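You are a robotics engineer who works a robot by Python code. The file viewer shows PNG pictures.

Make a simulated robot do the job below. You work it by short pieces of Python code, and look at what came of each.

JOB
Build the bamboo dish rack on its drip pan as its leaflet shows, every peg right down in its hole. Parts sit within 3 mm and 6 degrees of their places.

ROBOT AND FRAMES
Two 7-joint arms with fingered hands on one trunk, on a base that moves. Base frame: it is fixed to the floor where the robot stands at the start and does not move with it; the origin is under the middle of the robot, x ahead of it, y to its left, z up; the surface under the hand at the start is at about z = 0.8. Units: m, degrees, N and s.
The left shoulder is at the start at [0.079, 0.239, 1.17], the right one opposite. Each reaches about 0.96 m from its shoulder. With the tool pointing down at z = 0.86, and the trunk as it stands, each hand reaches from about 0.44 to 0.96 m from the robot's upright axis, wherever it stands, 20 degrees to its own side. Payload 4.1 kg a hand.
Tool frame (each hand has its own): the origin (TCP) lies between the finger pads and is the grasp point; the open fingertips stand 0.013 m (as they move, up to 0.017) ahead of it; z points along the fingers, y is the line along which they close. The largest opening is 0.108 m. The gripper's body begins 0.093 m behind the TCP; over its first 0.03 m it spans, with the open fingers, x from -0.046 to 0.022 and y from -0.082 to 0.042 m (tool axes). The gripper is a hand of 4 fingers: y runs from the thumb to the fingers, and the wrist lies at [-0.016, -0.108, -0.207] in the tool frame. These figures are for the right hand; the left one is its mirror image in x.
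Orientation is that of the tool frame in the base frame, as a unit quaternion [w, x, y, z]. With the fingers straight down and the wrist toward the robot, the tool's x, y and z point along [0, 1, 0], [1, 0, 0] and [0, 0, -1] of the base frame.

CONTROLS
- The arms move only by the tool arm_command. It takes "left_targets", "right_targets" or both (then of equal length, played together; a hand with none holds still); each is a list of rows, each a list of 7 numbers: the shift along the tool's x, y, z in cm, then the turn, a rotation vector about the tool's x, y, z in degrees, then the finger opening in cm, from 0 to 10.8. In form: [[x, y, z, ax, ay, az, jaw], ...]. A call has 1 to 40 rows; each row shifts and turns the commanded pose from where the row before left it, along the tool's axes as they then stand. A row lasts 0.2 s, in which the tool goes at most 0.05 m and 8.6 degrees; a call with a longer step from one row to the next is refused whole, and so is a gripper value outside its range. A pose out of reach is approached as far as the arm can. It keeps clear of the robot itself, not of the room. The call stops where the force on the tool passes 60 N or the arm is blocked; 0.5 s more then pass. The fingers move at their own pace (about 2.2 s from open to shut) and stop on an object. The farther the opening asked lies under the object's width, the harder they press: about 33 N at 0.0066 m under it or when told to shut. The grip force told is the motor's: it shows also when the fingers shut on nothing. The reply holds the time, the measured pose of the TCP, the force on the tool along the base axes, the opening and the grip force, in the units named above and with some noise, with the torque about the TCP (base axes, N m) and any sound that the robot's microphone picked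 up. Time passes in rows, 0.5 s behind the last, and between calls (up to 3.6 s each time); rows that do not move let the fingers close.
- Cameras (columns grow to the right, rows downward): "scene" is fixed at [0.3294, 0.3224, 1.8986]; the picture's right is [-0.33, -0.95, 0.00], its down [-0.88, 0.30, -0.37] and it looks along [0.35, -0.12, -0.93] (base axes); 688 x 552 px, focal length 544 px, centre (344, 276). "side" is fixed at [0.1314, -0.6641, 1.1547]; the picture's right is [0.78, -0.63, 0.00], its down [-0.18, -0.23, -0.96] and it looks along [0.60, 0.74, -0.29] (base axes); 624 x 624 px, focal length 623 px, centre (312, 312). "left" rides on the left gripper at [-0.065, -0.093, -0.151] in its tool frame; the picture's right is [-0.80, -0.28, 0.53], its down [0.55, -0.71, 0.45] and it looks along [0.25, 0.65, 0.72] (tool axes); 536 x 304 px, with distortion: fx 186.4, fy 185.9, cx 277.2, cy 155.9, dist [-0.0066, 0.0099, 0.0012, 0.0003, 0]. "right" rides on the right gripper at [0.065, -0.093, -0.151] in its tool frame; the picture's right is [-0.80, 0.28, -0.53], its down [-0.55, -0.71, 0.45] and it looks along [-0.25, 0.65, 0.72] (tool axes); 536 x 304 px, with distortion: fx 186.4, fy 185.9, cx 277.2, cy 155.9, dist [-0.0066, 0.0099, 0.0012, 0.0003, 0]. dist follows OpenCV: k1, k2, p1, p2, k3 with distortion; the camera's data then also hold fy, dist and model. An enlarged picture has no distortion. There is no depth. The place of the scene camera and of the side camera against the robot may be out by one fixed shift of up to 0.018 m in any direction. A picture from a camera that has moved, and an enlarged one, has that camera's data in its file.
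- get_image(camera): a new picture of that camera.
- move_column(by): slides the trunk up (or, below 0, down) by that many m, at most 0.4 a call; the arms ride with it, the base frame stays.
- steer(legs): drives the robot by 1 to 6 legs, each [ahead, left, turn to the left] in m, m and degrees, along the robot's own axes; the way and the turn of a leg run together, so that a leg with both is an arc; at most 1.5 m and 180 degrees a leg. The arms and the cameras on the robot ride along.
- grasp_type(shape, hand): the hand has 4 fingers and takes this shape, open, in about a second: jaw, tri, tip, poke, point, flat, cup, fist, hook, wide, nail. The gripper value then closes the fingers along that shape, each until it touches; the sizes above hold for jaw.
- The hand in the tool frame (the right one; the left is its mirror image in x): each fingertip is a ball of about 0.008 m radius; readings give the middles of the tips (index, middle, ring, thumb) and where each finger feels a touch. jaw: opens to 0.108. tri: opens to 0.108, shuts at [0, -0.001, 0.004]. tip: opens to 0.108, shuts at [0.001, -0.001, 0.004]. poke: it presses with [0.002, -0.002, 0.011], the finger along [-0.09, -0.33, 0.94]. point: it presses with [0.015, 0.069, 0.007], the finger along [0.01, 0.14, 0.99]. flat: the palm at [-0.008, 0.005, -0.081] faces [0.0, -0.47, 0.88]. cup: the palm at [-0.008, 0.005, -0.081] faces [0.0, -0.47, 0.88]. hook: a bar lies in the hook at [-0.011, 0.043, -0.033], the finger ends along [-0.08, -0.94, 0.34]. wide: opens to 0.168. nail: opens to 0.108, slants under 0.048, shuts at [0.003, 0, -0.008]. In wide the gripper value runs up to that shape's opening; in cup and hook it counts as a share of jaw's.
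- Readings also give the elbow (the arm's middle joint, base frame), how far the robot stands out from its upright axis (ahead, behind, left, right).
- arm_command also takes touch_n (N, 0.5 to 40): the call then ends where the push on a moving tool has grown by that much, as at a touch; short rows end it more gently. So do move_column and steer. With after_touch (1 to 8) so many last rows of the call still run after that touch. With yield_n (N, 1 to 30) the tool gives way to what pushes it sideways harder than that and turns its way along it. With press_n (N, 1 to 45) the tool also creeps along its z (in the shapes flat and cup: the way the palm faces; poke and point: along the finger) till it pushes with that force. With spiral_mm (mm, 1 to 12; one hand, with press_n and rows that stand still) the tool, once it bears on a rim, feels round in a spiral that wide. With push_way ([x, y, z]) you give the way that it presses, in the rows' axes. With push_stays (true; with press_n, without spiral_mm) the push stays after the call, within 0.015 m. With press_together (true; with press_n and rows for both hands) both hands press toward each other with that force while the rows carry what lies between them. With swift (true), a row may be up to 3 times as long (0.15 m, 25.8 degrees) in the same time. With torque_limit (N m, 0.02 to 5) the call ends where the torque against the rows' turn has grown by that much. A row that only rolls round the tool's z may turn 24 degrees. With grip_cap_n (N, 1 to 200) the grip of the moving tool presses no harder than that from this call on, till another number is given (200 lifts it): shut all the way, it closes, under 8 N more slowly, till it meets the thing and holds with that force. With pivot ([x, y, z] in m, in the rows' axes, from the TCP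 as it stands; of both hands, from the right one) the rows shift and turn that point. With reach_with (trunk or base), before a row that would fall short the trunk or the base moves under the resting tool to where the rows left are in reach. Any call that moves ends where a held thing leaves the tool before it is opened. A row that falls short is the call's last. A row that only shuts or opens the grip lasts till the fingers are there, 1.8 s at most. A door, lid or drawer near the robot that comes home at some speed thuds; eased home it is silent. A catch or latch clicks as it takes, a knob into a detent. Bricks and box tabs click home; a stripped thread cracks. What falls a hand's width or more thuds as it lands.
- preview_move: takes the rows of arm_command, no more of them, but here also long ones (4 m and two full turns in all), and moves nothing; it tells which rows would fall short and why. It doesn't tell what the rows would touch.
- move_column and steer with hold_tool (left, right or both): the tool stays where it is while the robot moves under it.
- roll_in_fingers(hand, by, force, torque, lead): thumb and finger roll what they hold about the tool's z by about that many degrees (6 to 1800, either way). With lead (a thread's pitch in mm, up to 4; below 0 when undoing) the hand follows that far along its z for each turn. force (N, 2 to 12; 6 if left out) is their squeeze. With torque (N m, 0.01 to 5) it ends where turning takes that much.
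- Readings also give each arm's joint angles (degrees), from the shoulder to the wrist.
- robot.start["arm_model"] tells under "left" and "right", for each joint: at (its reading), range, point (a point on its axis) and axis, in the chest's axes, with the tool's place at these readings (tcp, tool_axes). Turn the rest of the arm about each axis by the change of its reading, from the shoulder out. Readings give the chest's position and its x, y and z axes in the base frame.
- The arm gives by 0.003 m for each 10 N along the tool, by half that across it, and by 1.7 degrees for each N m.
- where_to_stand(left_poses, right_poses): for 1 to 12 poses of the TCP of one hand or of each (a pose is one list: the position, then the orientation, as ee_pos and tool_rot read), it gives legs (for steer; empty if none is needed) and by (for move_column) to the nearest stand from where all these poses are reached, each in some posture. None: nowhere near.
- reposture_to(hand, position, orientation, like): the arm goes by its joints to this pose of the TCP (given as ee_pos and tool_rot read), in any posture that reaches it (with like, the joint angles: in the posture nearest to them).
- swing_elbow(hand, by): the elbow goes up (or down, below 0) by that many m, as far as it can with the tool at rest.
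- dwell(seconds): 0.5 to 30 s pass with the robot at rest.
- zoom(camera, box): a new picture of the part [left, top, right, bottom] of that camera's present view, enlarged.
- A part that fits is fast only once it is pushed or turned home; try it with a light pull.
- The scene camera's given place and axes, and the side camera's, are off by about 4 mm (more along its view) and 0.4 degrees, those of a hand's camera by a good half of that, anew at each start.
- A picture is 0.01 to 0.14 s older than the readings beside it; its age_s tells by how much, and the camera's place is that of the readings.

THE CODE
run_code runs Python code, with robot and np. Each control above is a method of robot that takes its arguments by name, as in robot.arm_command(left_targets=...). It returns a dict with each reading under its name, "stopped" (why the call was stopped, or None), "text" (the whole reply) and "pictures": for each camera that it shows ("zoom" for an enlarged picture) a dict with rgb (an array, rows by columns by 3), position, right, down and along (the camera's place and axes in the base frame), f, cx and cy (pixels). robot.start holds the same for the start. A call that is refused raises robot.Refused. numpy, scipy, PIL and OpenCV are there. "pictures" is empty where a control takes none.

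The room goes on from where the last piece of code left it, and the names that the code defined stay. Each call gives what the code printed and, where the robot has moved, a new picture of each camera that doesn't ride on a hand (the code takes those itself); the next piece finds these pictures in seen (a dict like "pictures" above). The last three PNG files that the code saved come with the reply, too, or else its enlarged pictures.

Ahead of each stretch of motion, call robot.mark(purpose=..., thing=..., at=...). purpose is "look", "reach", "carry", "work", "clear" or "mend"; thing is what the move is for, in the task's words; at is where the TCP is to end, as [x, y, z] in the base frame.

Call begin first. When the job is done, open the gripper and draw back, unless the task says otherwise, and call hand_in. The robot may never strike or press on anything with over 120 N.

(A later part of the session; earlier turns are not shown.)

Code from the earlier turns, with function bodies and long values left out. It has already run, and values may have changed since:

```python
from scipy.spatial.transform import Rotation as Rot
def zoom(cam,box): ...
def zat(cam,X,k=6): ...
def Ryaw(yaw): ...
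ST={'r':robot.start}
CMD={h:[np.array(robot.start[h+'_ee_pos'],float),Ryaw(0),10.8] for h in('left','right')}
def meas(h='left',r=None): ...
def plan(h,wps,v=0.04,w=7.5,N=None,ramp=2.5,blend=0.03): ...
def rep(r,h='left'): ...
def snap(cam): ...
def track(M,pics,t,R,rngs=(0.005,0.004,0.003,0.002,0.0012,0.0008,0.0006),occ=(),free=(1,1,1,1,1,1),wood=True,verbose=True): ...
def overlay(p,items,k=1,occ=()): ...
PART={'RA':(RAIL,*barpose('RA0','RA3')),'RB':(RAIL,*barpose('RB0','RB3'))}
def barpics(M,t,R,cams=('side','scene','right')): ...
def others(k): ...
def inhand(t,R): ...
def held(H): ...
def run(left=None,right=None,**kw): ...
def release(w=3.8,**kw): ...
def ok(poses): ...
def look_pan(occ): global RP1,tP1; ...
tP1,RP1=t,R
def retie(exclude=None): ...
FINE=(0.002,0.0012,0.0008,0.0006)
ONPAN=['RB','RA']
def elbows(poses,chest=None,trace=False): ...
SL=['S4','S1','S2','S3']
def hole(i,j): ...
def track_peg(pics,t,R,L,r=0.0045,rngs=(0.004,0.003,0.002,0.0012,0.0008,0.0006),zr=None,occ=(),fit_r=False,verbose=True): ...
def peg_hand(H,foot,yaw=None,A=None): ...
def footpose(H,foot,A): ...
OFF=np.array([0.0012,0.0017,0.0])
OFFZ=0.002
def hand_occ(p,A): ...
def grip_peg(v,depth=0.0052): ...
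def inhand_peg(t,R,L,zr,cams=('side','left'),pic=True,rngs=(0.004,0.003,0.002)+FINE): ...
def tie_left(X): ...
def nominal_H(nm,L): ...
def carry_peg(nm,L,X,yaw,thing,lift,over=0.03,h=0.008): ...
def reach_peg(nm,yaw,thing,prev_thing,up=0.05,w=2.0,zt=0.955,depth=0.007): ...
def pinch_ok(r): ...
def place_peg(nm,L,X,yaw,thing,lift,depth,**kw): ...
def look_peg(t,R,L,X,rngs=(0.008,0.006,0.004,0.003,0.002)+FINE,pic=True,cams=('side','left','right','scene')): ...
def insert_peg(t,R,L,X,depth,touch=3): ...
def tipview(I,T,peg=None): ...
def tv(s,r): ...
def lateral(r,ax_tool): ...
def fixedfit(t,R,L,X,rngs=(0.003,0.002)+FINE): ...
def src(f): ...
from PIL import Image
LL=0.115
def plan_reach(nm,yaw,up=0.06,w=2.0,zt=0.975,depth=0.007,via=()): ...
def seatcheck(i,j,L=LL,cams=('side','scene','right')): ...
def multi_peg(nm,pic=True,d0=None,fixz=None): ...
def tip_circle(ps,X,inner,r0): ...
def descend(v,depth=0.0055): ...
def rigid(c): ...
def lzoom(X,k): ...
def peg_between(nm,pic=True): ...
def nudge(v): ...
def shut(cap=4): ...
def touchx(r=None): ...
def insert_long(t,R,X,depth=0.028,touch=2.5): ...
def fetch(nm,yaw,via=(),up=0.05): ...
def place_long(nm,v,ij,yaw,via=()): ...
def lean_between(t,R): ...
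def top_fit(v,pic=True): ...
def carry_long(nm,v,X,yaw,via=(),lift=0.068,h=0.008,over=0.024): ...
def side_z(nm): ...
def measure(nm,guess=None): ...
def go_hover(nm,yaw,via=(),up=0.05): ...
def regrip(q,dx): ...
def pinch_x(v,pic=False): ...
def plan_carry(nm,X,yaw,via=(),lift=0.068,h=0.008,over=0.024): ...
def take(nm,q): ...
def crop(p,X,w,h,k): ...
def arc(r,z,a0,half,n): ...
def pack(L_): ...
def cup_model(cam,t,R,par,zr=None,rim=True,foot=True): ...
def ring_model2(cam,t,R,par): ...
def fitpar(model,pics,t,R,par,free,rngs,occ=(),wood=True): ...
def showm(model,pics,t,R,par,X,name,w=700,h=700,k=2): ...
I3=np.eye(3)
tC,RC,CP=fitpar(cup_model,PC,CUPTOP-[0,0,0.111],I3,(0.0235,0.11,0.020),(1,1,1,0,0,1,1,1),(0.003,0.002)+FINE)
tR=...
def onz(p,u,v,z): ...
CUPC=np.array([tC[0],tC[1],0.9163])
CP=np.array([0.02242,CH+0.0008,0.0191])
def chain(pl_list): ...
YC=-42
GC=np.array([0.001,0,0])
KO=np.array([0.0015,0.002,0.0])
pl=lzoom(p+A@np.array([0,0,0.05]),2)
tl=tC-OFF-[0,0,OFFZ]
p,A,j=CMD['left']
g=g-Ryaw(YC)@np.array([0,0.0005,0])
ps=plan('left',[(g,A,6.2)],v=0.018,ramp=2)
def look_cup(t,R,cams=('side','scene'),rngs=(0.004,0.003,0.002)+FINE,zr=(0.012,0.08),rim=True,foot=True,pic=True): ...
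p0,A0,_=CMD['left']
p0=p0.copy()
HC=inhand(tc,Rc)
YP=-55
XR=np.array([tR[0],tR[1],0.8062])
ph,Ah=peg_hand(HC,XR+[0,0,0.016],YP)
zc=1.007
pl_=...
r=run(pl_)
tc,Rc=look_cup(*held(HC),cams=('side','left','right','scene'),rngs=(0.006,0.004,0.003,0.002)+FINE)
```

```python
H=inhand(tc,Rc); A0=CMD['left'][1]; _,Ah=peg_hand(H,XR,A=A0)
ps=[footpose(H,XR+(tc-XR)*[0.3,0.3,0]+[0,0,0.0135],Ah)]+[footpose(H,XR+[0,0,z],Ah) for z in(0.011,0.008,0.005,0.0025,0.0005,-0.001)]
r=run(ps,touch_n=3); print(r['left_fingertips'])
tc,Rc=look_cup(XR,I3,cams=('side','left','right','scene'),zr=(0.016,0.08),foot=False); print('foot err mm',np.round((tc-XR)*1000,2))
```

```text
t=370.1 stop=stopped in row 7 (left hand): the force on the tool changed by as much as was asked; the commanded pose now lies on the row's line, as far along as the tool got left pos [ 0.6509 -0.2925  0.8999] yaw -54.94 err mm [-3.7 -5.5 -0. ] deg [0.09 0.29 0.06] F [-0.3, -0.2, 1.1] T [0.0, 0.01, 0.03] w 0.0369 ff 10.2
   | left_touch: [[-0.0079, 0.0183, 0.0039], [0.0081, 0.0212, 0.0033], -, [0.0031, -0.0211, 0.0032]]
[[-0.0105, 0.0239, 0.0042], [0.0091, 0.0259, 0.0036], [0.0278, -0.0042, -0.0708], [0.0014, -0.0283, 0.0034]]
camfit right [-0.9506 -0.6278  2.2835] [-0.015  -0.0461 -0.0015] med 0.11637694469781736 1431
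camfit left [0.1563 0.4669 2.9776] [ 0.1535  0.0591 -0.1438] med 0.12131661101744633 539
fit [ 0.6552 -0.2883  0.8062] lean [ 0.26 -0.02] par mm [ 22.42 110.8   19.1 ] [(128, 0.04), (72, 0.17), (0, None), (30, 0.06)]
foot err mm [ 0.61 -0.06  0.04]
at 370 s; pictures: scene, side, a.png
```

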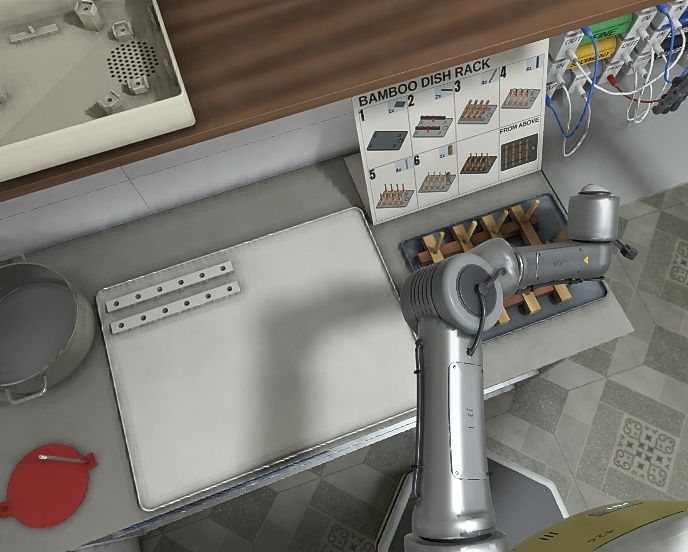

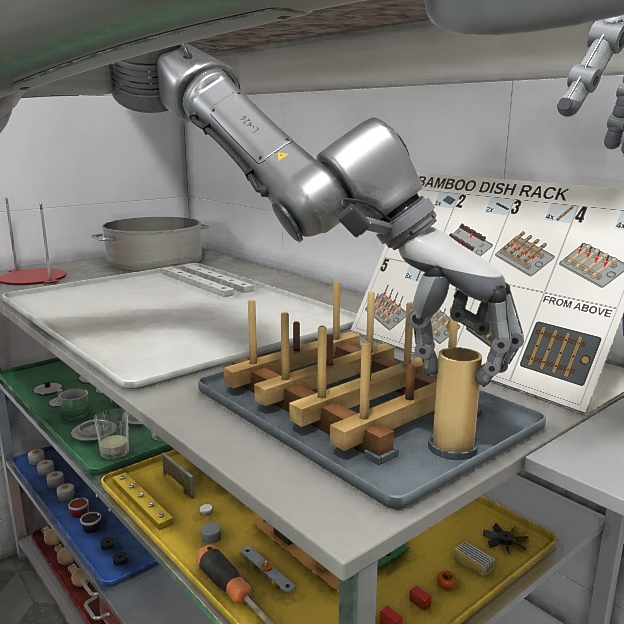

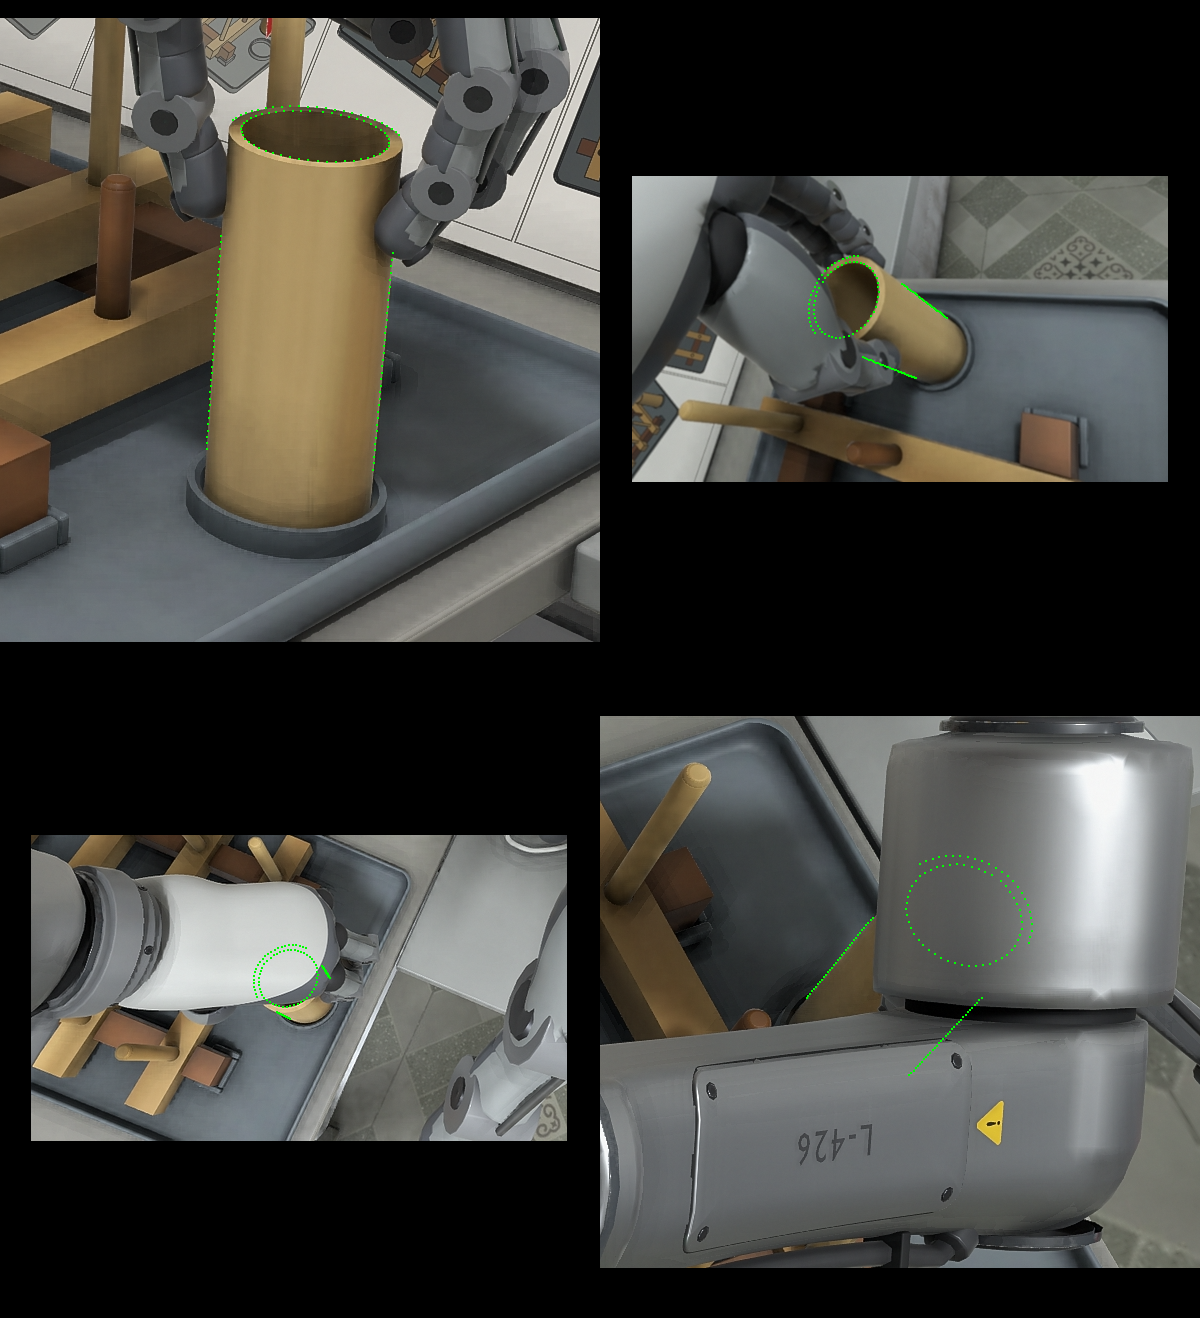

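```python
p0,A0,_=CMD['left']; p0=p0.copy(); CMD['left'][2]=6.0; END=np.array([0.66,0.22,1.005])
pl_=plan('left',[(p0+[0,0,0.1],A0,6.0,0.04),(END,-42,10.8)],v=0.04,ramp=3); print(np.array([p for p,_,_ in pl_]))
assert elbows(pl_)>0.09 and ok(pl_); CMD['left'][2]=0
robot.mark(purpose='clear',thing='cup',at=[float(x) for x in END]); release(6.0)
r=run(pl_); print(r['left_elbow'])
```

```text
[[ 0.6546 -0.287   0.9066]
 [ 0.6546 -0.287   0.9263]
 [ 0.6546 -0.287   0.9592]
 [ 0.6547 -0.2723  0.9939]
 [ 0.6551 -0.234   1.0005]
 [ 0.6556 -0.1945  1.0009]
 [ 0.656  -0.155   1.0013]
 [ 0.6564 -0.1155  1.0017]
 [ 0.6568 -0.0761  1.0021]
 [ 0.6573 -0.0366  1.0025]
 [ 0.6577  0.0029  1.0029]
 [ 0.6581  0.0424  1.0032]
 [ 0.6585  0.0818  1.0036]
 [ 0.6589  0.1213  1.004 ]
 [ 0.6594  0.1608  1.0044]
 [ 0.6597  0.1937  1.0047]
 [ 0.6599  0.2134  1.0049]
 [ 0.66    0.22    1.005 ]]
elbow least clear of counter 0.409 [0.5105 0.1207 1.2286] arm axis to cup 0.370 last [0.3633 0.535  1.3281] q [ 105.   77. -110.  126.   76.  -31.   36.] maxerr 0.0
18 every row is in reach
t=372.3 stop=None left pos [ 0.6505 -0.2902  0.901 ] yaw -54.94 err mm [-4.1 -3.2  1. ] deg [-0.02  0.25  0.06] F [0.9, 0.2, 0.5] T [0.01, 0.01, 0.0] w 0.0601 ff 0.0
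   | left_mean force: [-0.22, -0.07, 0.4]
   | right_mean force: [0.02, 0.05, -0.04]
t=376.4 stop=None left pos [0.657  0.2159 1.0071] yaw -42.20 err mm [-3.  -4.1  2.1] deg [ 0.2  -0.16 -0.2 ] F [-0.8, 0.3, 0.1] T [0.03, -0.02, 0.02] w 0.1048 ff 0.1
[0.3654, 0.5383, 1.3293]
at 376 s; pictures: scene, side
```

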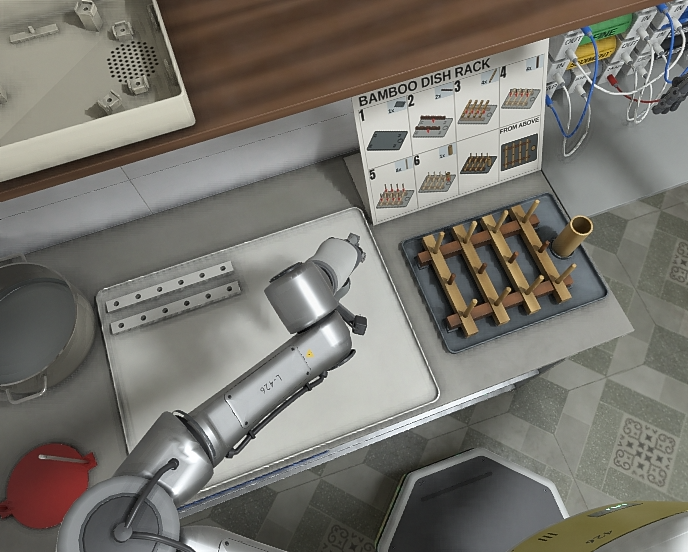

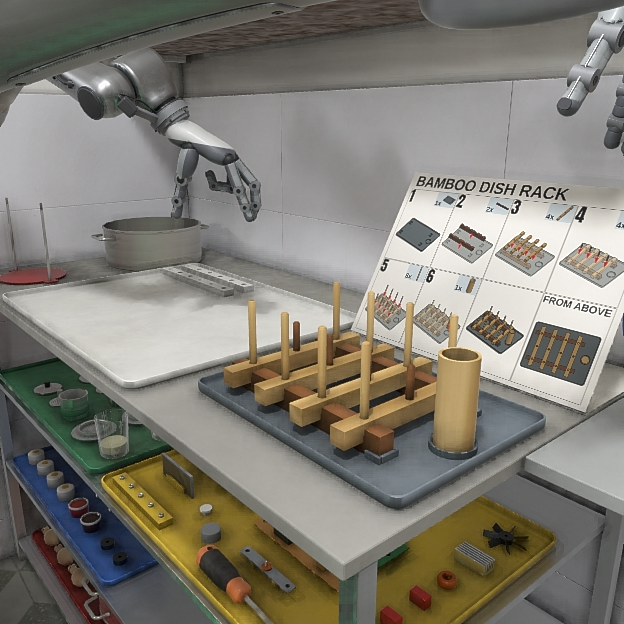

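```python
import io,contextlib
retie(); ALL={}
for i in range(4):
    for j in range(3): L=0.06 if j==1 else LL; d=0.018 if j==1 else 0.028; ALL[i,j]=(hole(i,j)-[0,0,d],L,d)
def occ_for(key): return [(dict(caps=[(t+[0,0,d],t+[0,0,L-0.004],0.0058)]),None,None) for k,(t,L,d) in ALL.items() if k!=key]+[(dict(caps=[(XR+[0,0,0.02],XR+[0,0,0.1],0.024)]),None,None)]
for key,(t,L,d) in ALL.items():
    pics=[zat(c,t+[0,0,(L+d)/2],5 if c=='side' else 6) for c in('side','scene','right')]
    with contextlib.redirect_stdout(io.StringIO()): t2_,R2_=track_peg(pics,t,I3,L,zr=(d+0.003,L),rngs=(0.003,)+FINE,occ=occ_for(key))
    X=hole(*key); print(key,'short' if key[1]==1 else 'long ','depth %.1f'%((X[2]-t2_[2])*1000),'middle off mm',np.round((t2_+R2_[:,2]*L/2-X)[:2]*1000,1),'lean %.1f deg'%np.degrees(np.arccos(R2_[2,2])))
tc,Rc=look_cup(XR,I3,cams=('side','scene','right'),zr=(0.016,0.1),foot=False,pic=False); print('cup err mm',np.round((tc-XR)*1000,2))
for k in ['RA','RB']+SL:
    M,t,R=PART[k]; pics=barpics(M,t,R,('side','scene','right')); t_,R_=track(M,pics,t,R,occ=others(k)+occ_for(None),rngs=FINE,verbose=False)
    print(k,'in pan frame mm',np.round(RP1.T@(t_-tP1)*1000,1),'rpy',np.round(Rot.from_matrix(RP1.T@R_).as_euler('xyz',degrees=True),1),'moved',np.round((t_-t)*1000,2))
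_=look_pan([PART[k] for k in ONPAN]+occ_for(None))
z=zoom('side',[185,235,575,525]); Image.fromarray(z['rgb']).resize((1300,int(1300*z['rgb'].shape[0]/z['rgb'].shape[1])),Image.BICUBIC).save('a.png')
z=zoom('scene',[385,175,625,368]); Image.fromarray(z['rgb']).resize((1300,int(1300*z['rgb'].shape[0]/z['rgb'].shape[1])),Image.BICUBIC).save('b.png')
```

```text
camfit right [-1.1728 -0.4601  2.0215] [ 0.0064 -0.0149 -0.0011] med 0.09945713459217081 2738
(0, 0) long  depth 27.9 middle off mm [-0.3 -0. ] lean 0.2 deg
(0, 1) short depth 18.0 middle off mm [-0.4 -0.1] lean 0.2 deg
(0, 2) long  depth 27.8 middle off mm [ 0.  -0.4] lean 0.2 deg
(1, 0) long  depth 27.9 middle off mm [-0.5  0. ] lean 0.4 deg
(1, 1) short depth 17.8 middle off mm [-0.1 -0.2] lean 0.3 deg
(1, 2) long  depth 27.9 middle off mm [-0.3 -0.4] lean 0.2 deg
(2, 0) long  depth 27.9 middle off mm [-0.2 -0.3] lean 0.3 deg
(2, 1) short depth 18.0 middle off mm [-0.4  0.3] lean 0.1 deg
(2, 2) long  depth 28.0 middle off mm [-0.7 -0.8] lean 0.1 deg
(3, 0) long  depth 27.6 middle off mm [ 0.3 -0.1] lean 0.3 deg
(3, 1) short depth 18.0 middle off mm [0.  0.2] lean 0.2 deg
(3, 2) long  depth 27.5 middle off mm [ 0.3 -0.4] lean 0.3 deg
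camfit right [-1.1907 -0.4803  1.997 ] [ 0.0052 -0.012  -0.0026] med 0.09786633194795066 2747
fit [ 0.6555 -0.2882  0.8063] lean [-0.    0.12] par mm [ 22.42 110.8   19.1 ] [(143, 0.03), (143, 0.05), (143, 0.07)]
cup err mm [0.9  0.05 0.06]
RA in pan frame mm [-74.3   0.2  -0.3] rpy [-0.3 -0.  90. ] moved [ 0.01 -0.24  0.1 ]
RB in pan frame mm [75.9  0.8 -0.5] rpy [-0.4 -0.1 90.1] moved [ 0.04 -0.15 -0.08]
S4 in pan frame mm [   0.9 -104.1   13.8] rpy [ 0.1 -0.   0.4] moved [-0.02  0.02  0.03]
S1 in pan frame mm [  0.9 -33.9  13.8] rpy [0.1 0.  0.2] moved [-0.03  0.02  0.  ]
S2 in pan frame mm [ 0.9 36.  13.9] rpy [0.1 0.  0.1] moved [-0.08 -0.06  0.01]
S3 in pan frame mm [  0.7 106.   13.9] rpy [ 0.1 -0.   0.2] moved [0.04 0.04 0.01]
fit [ 0.6514 -0.1187  0.8073] rpy [0.   0.   1.06] [(123, 0.11), (33, 0.16), (121, 0.1), (35, 0.06), (0, None), (130, 0.19), (0, None), (23, 0.09)]
part err mm [0.1 0.  0. ] deg (base axes) [0. 0. 0.]
at 376 s; pictures: a.png, b.png
```

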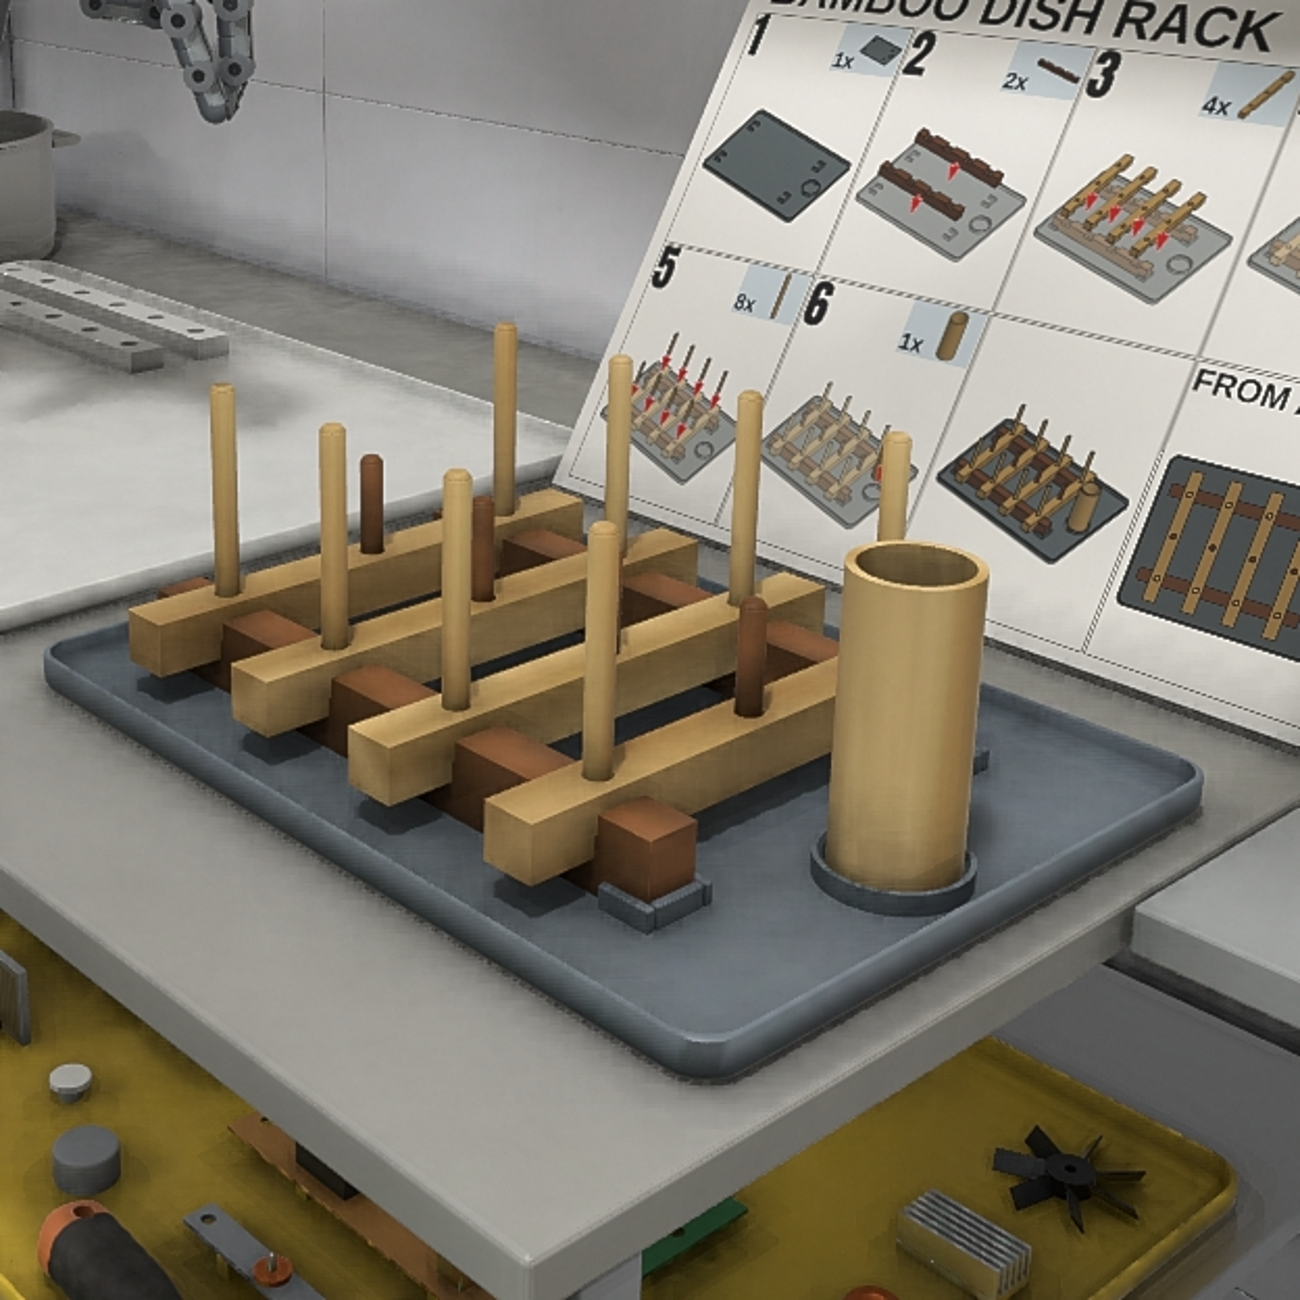

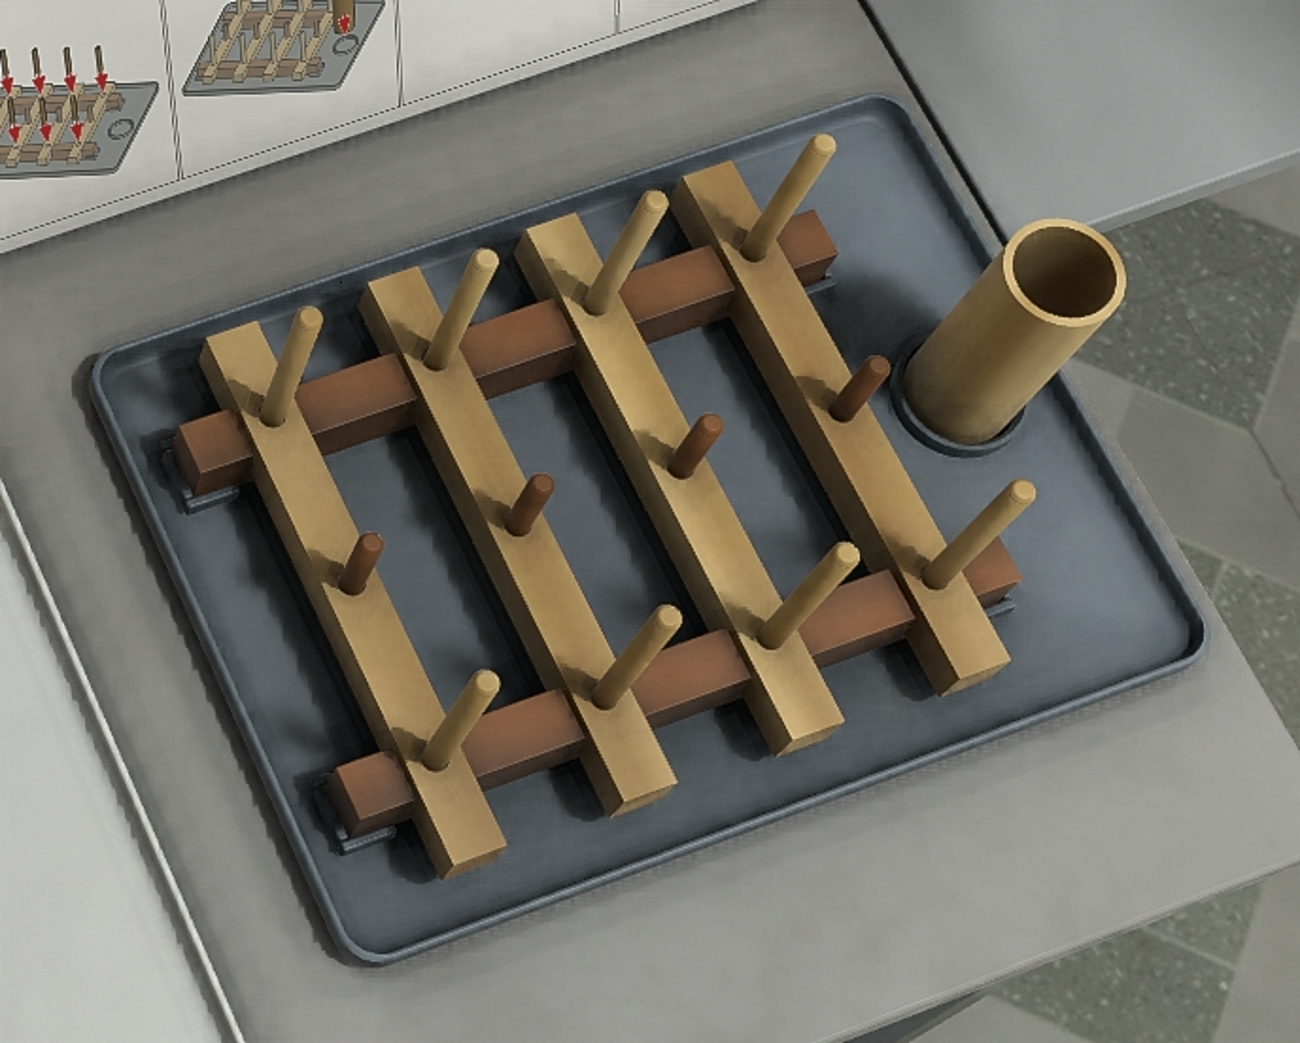

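Request:
hand_in()

```text
Handed in.
```

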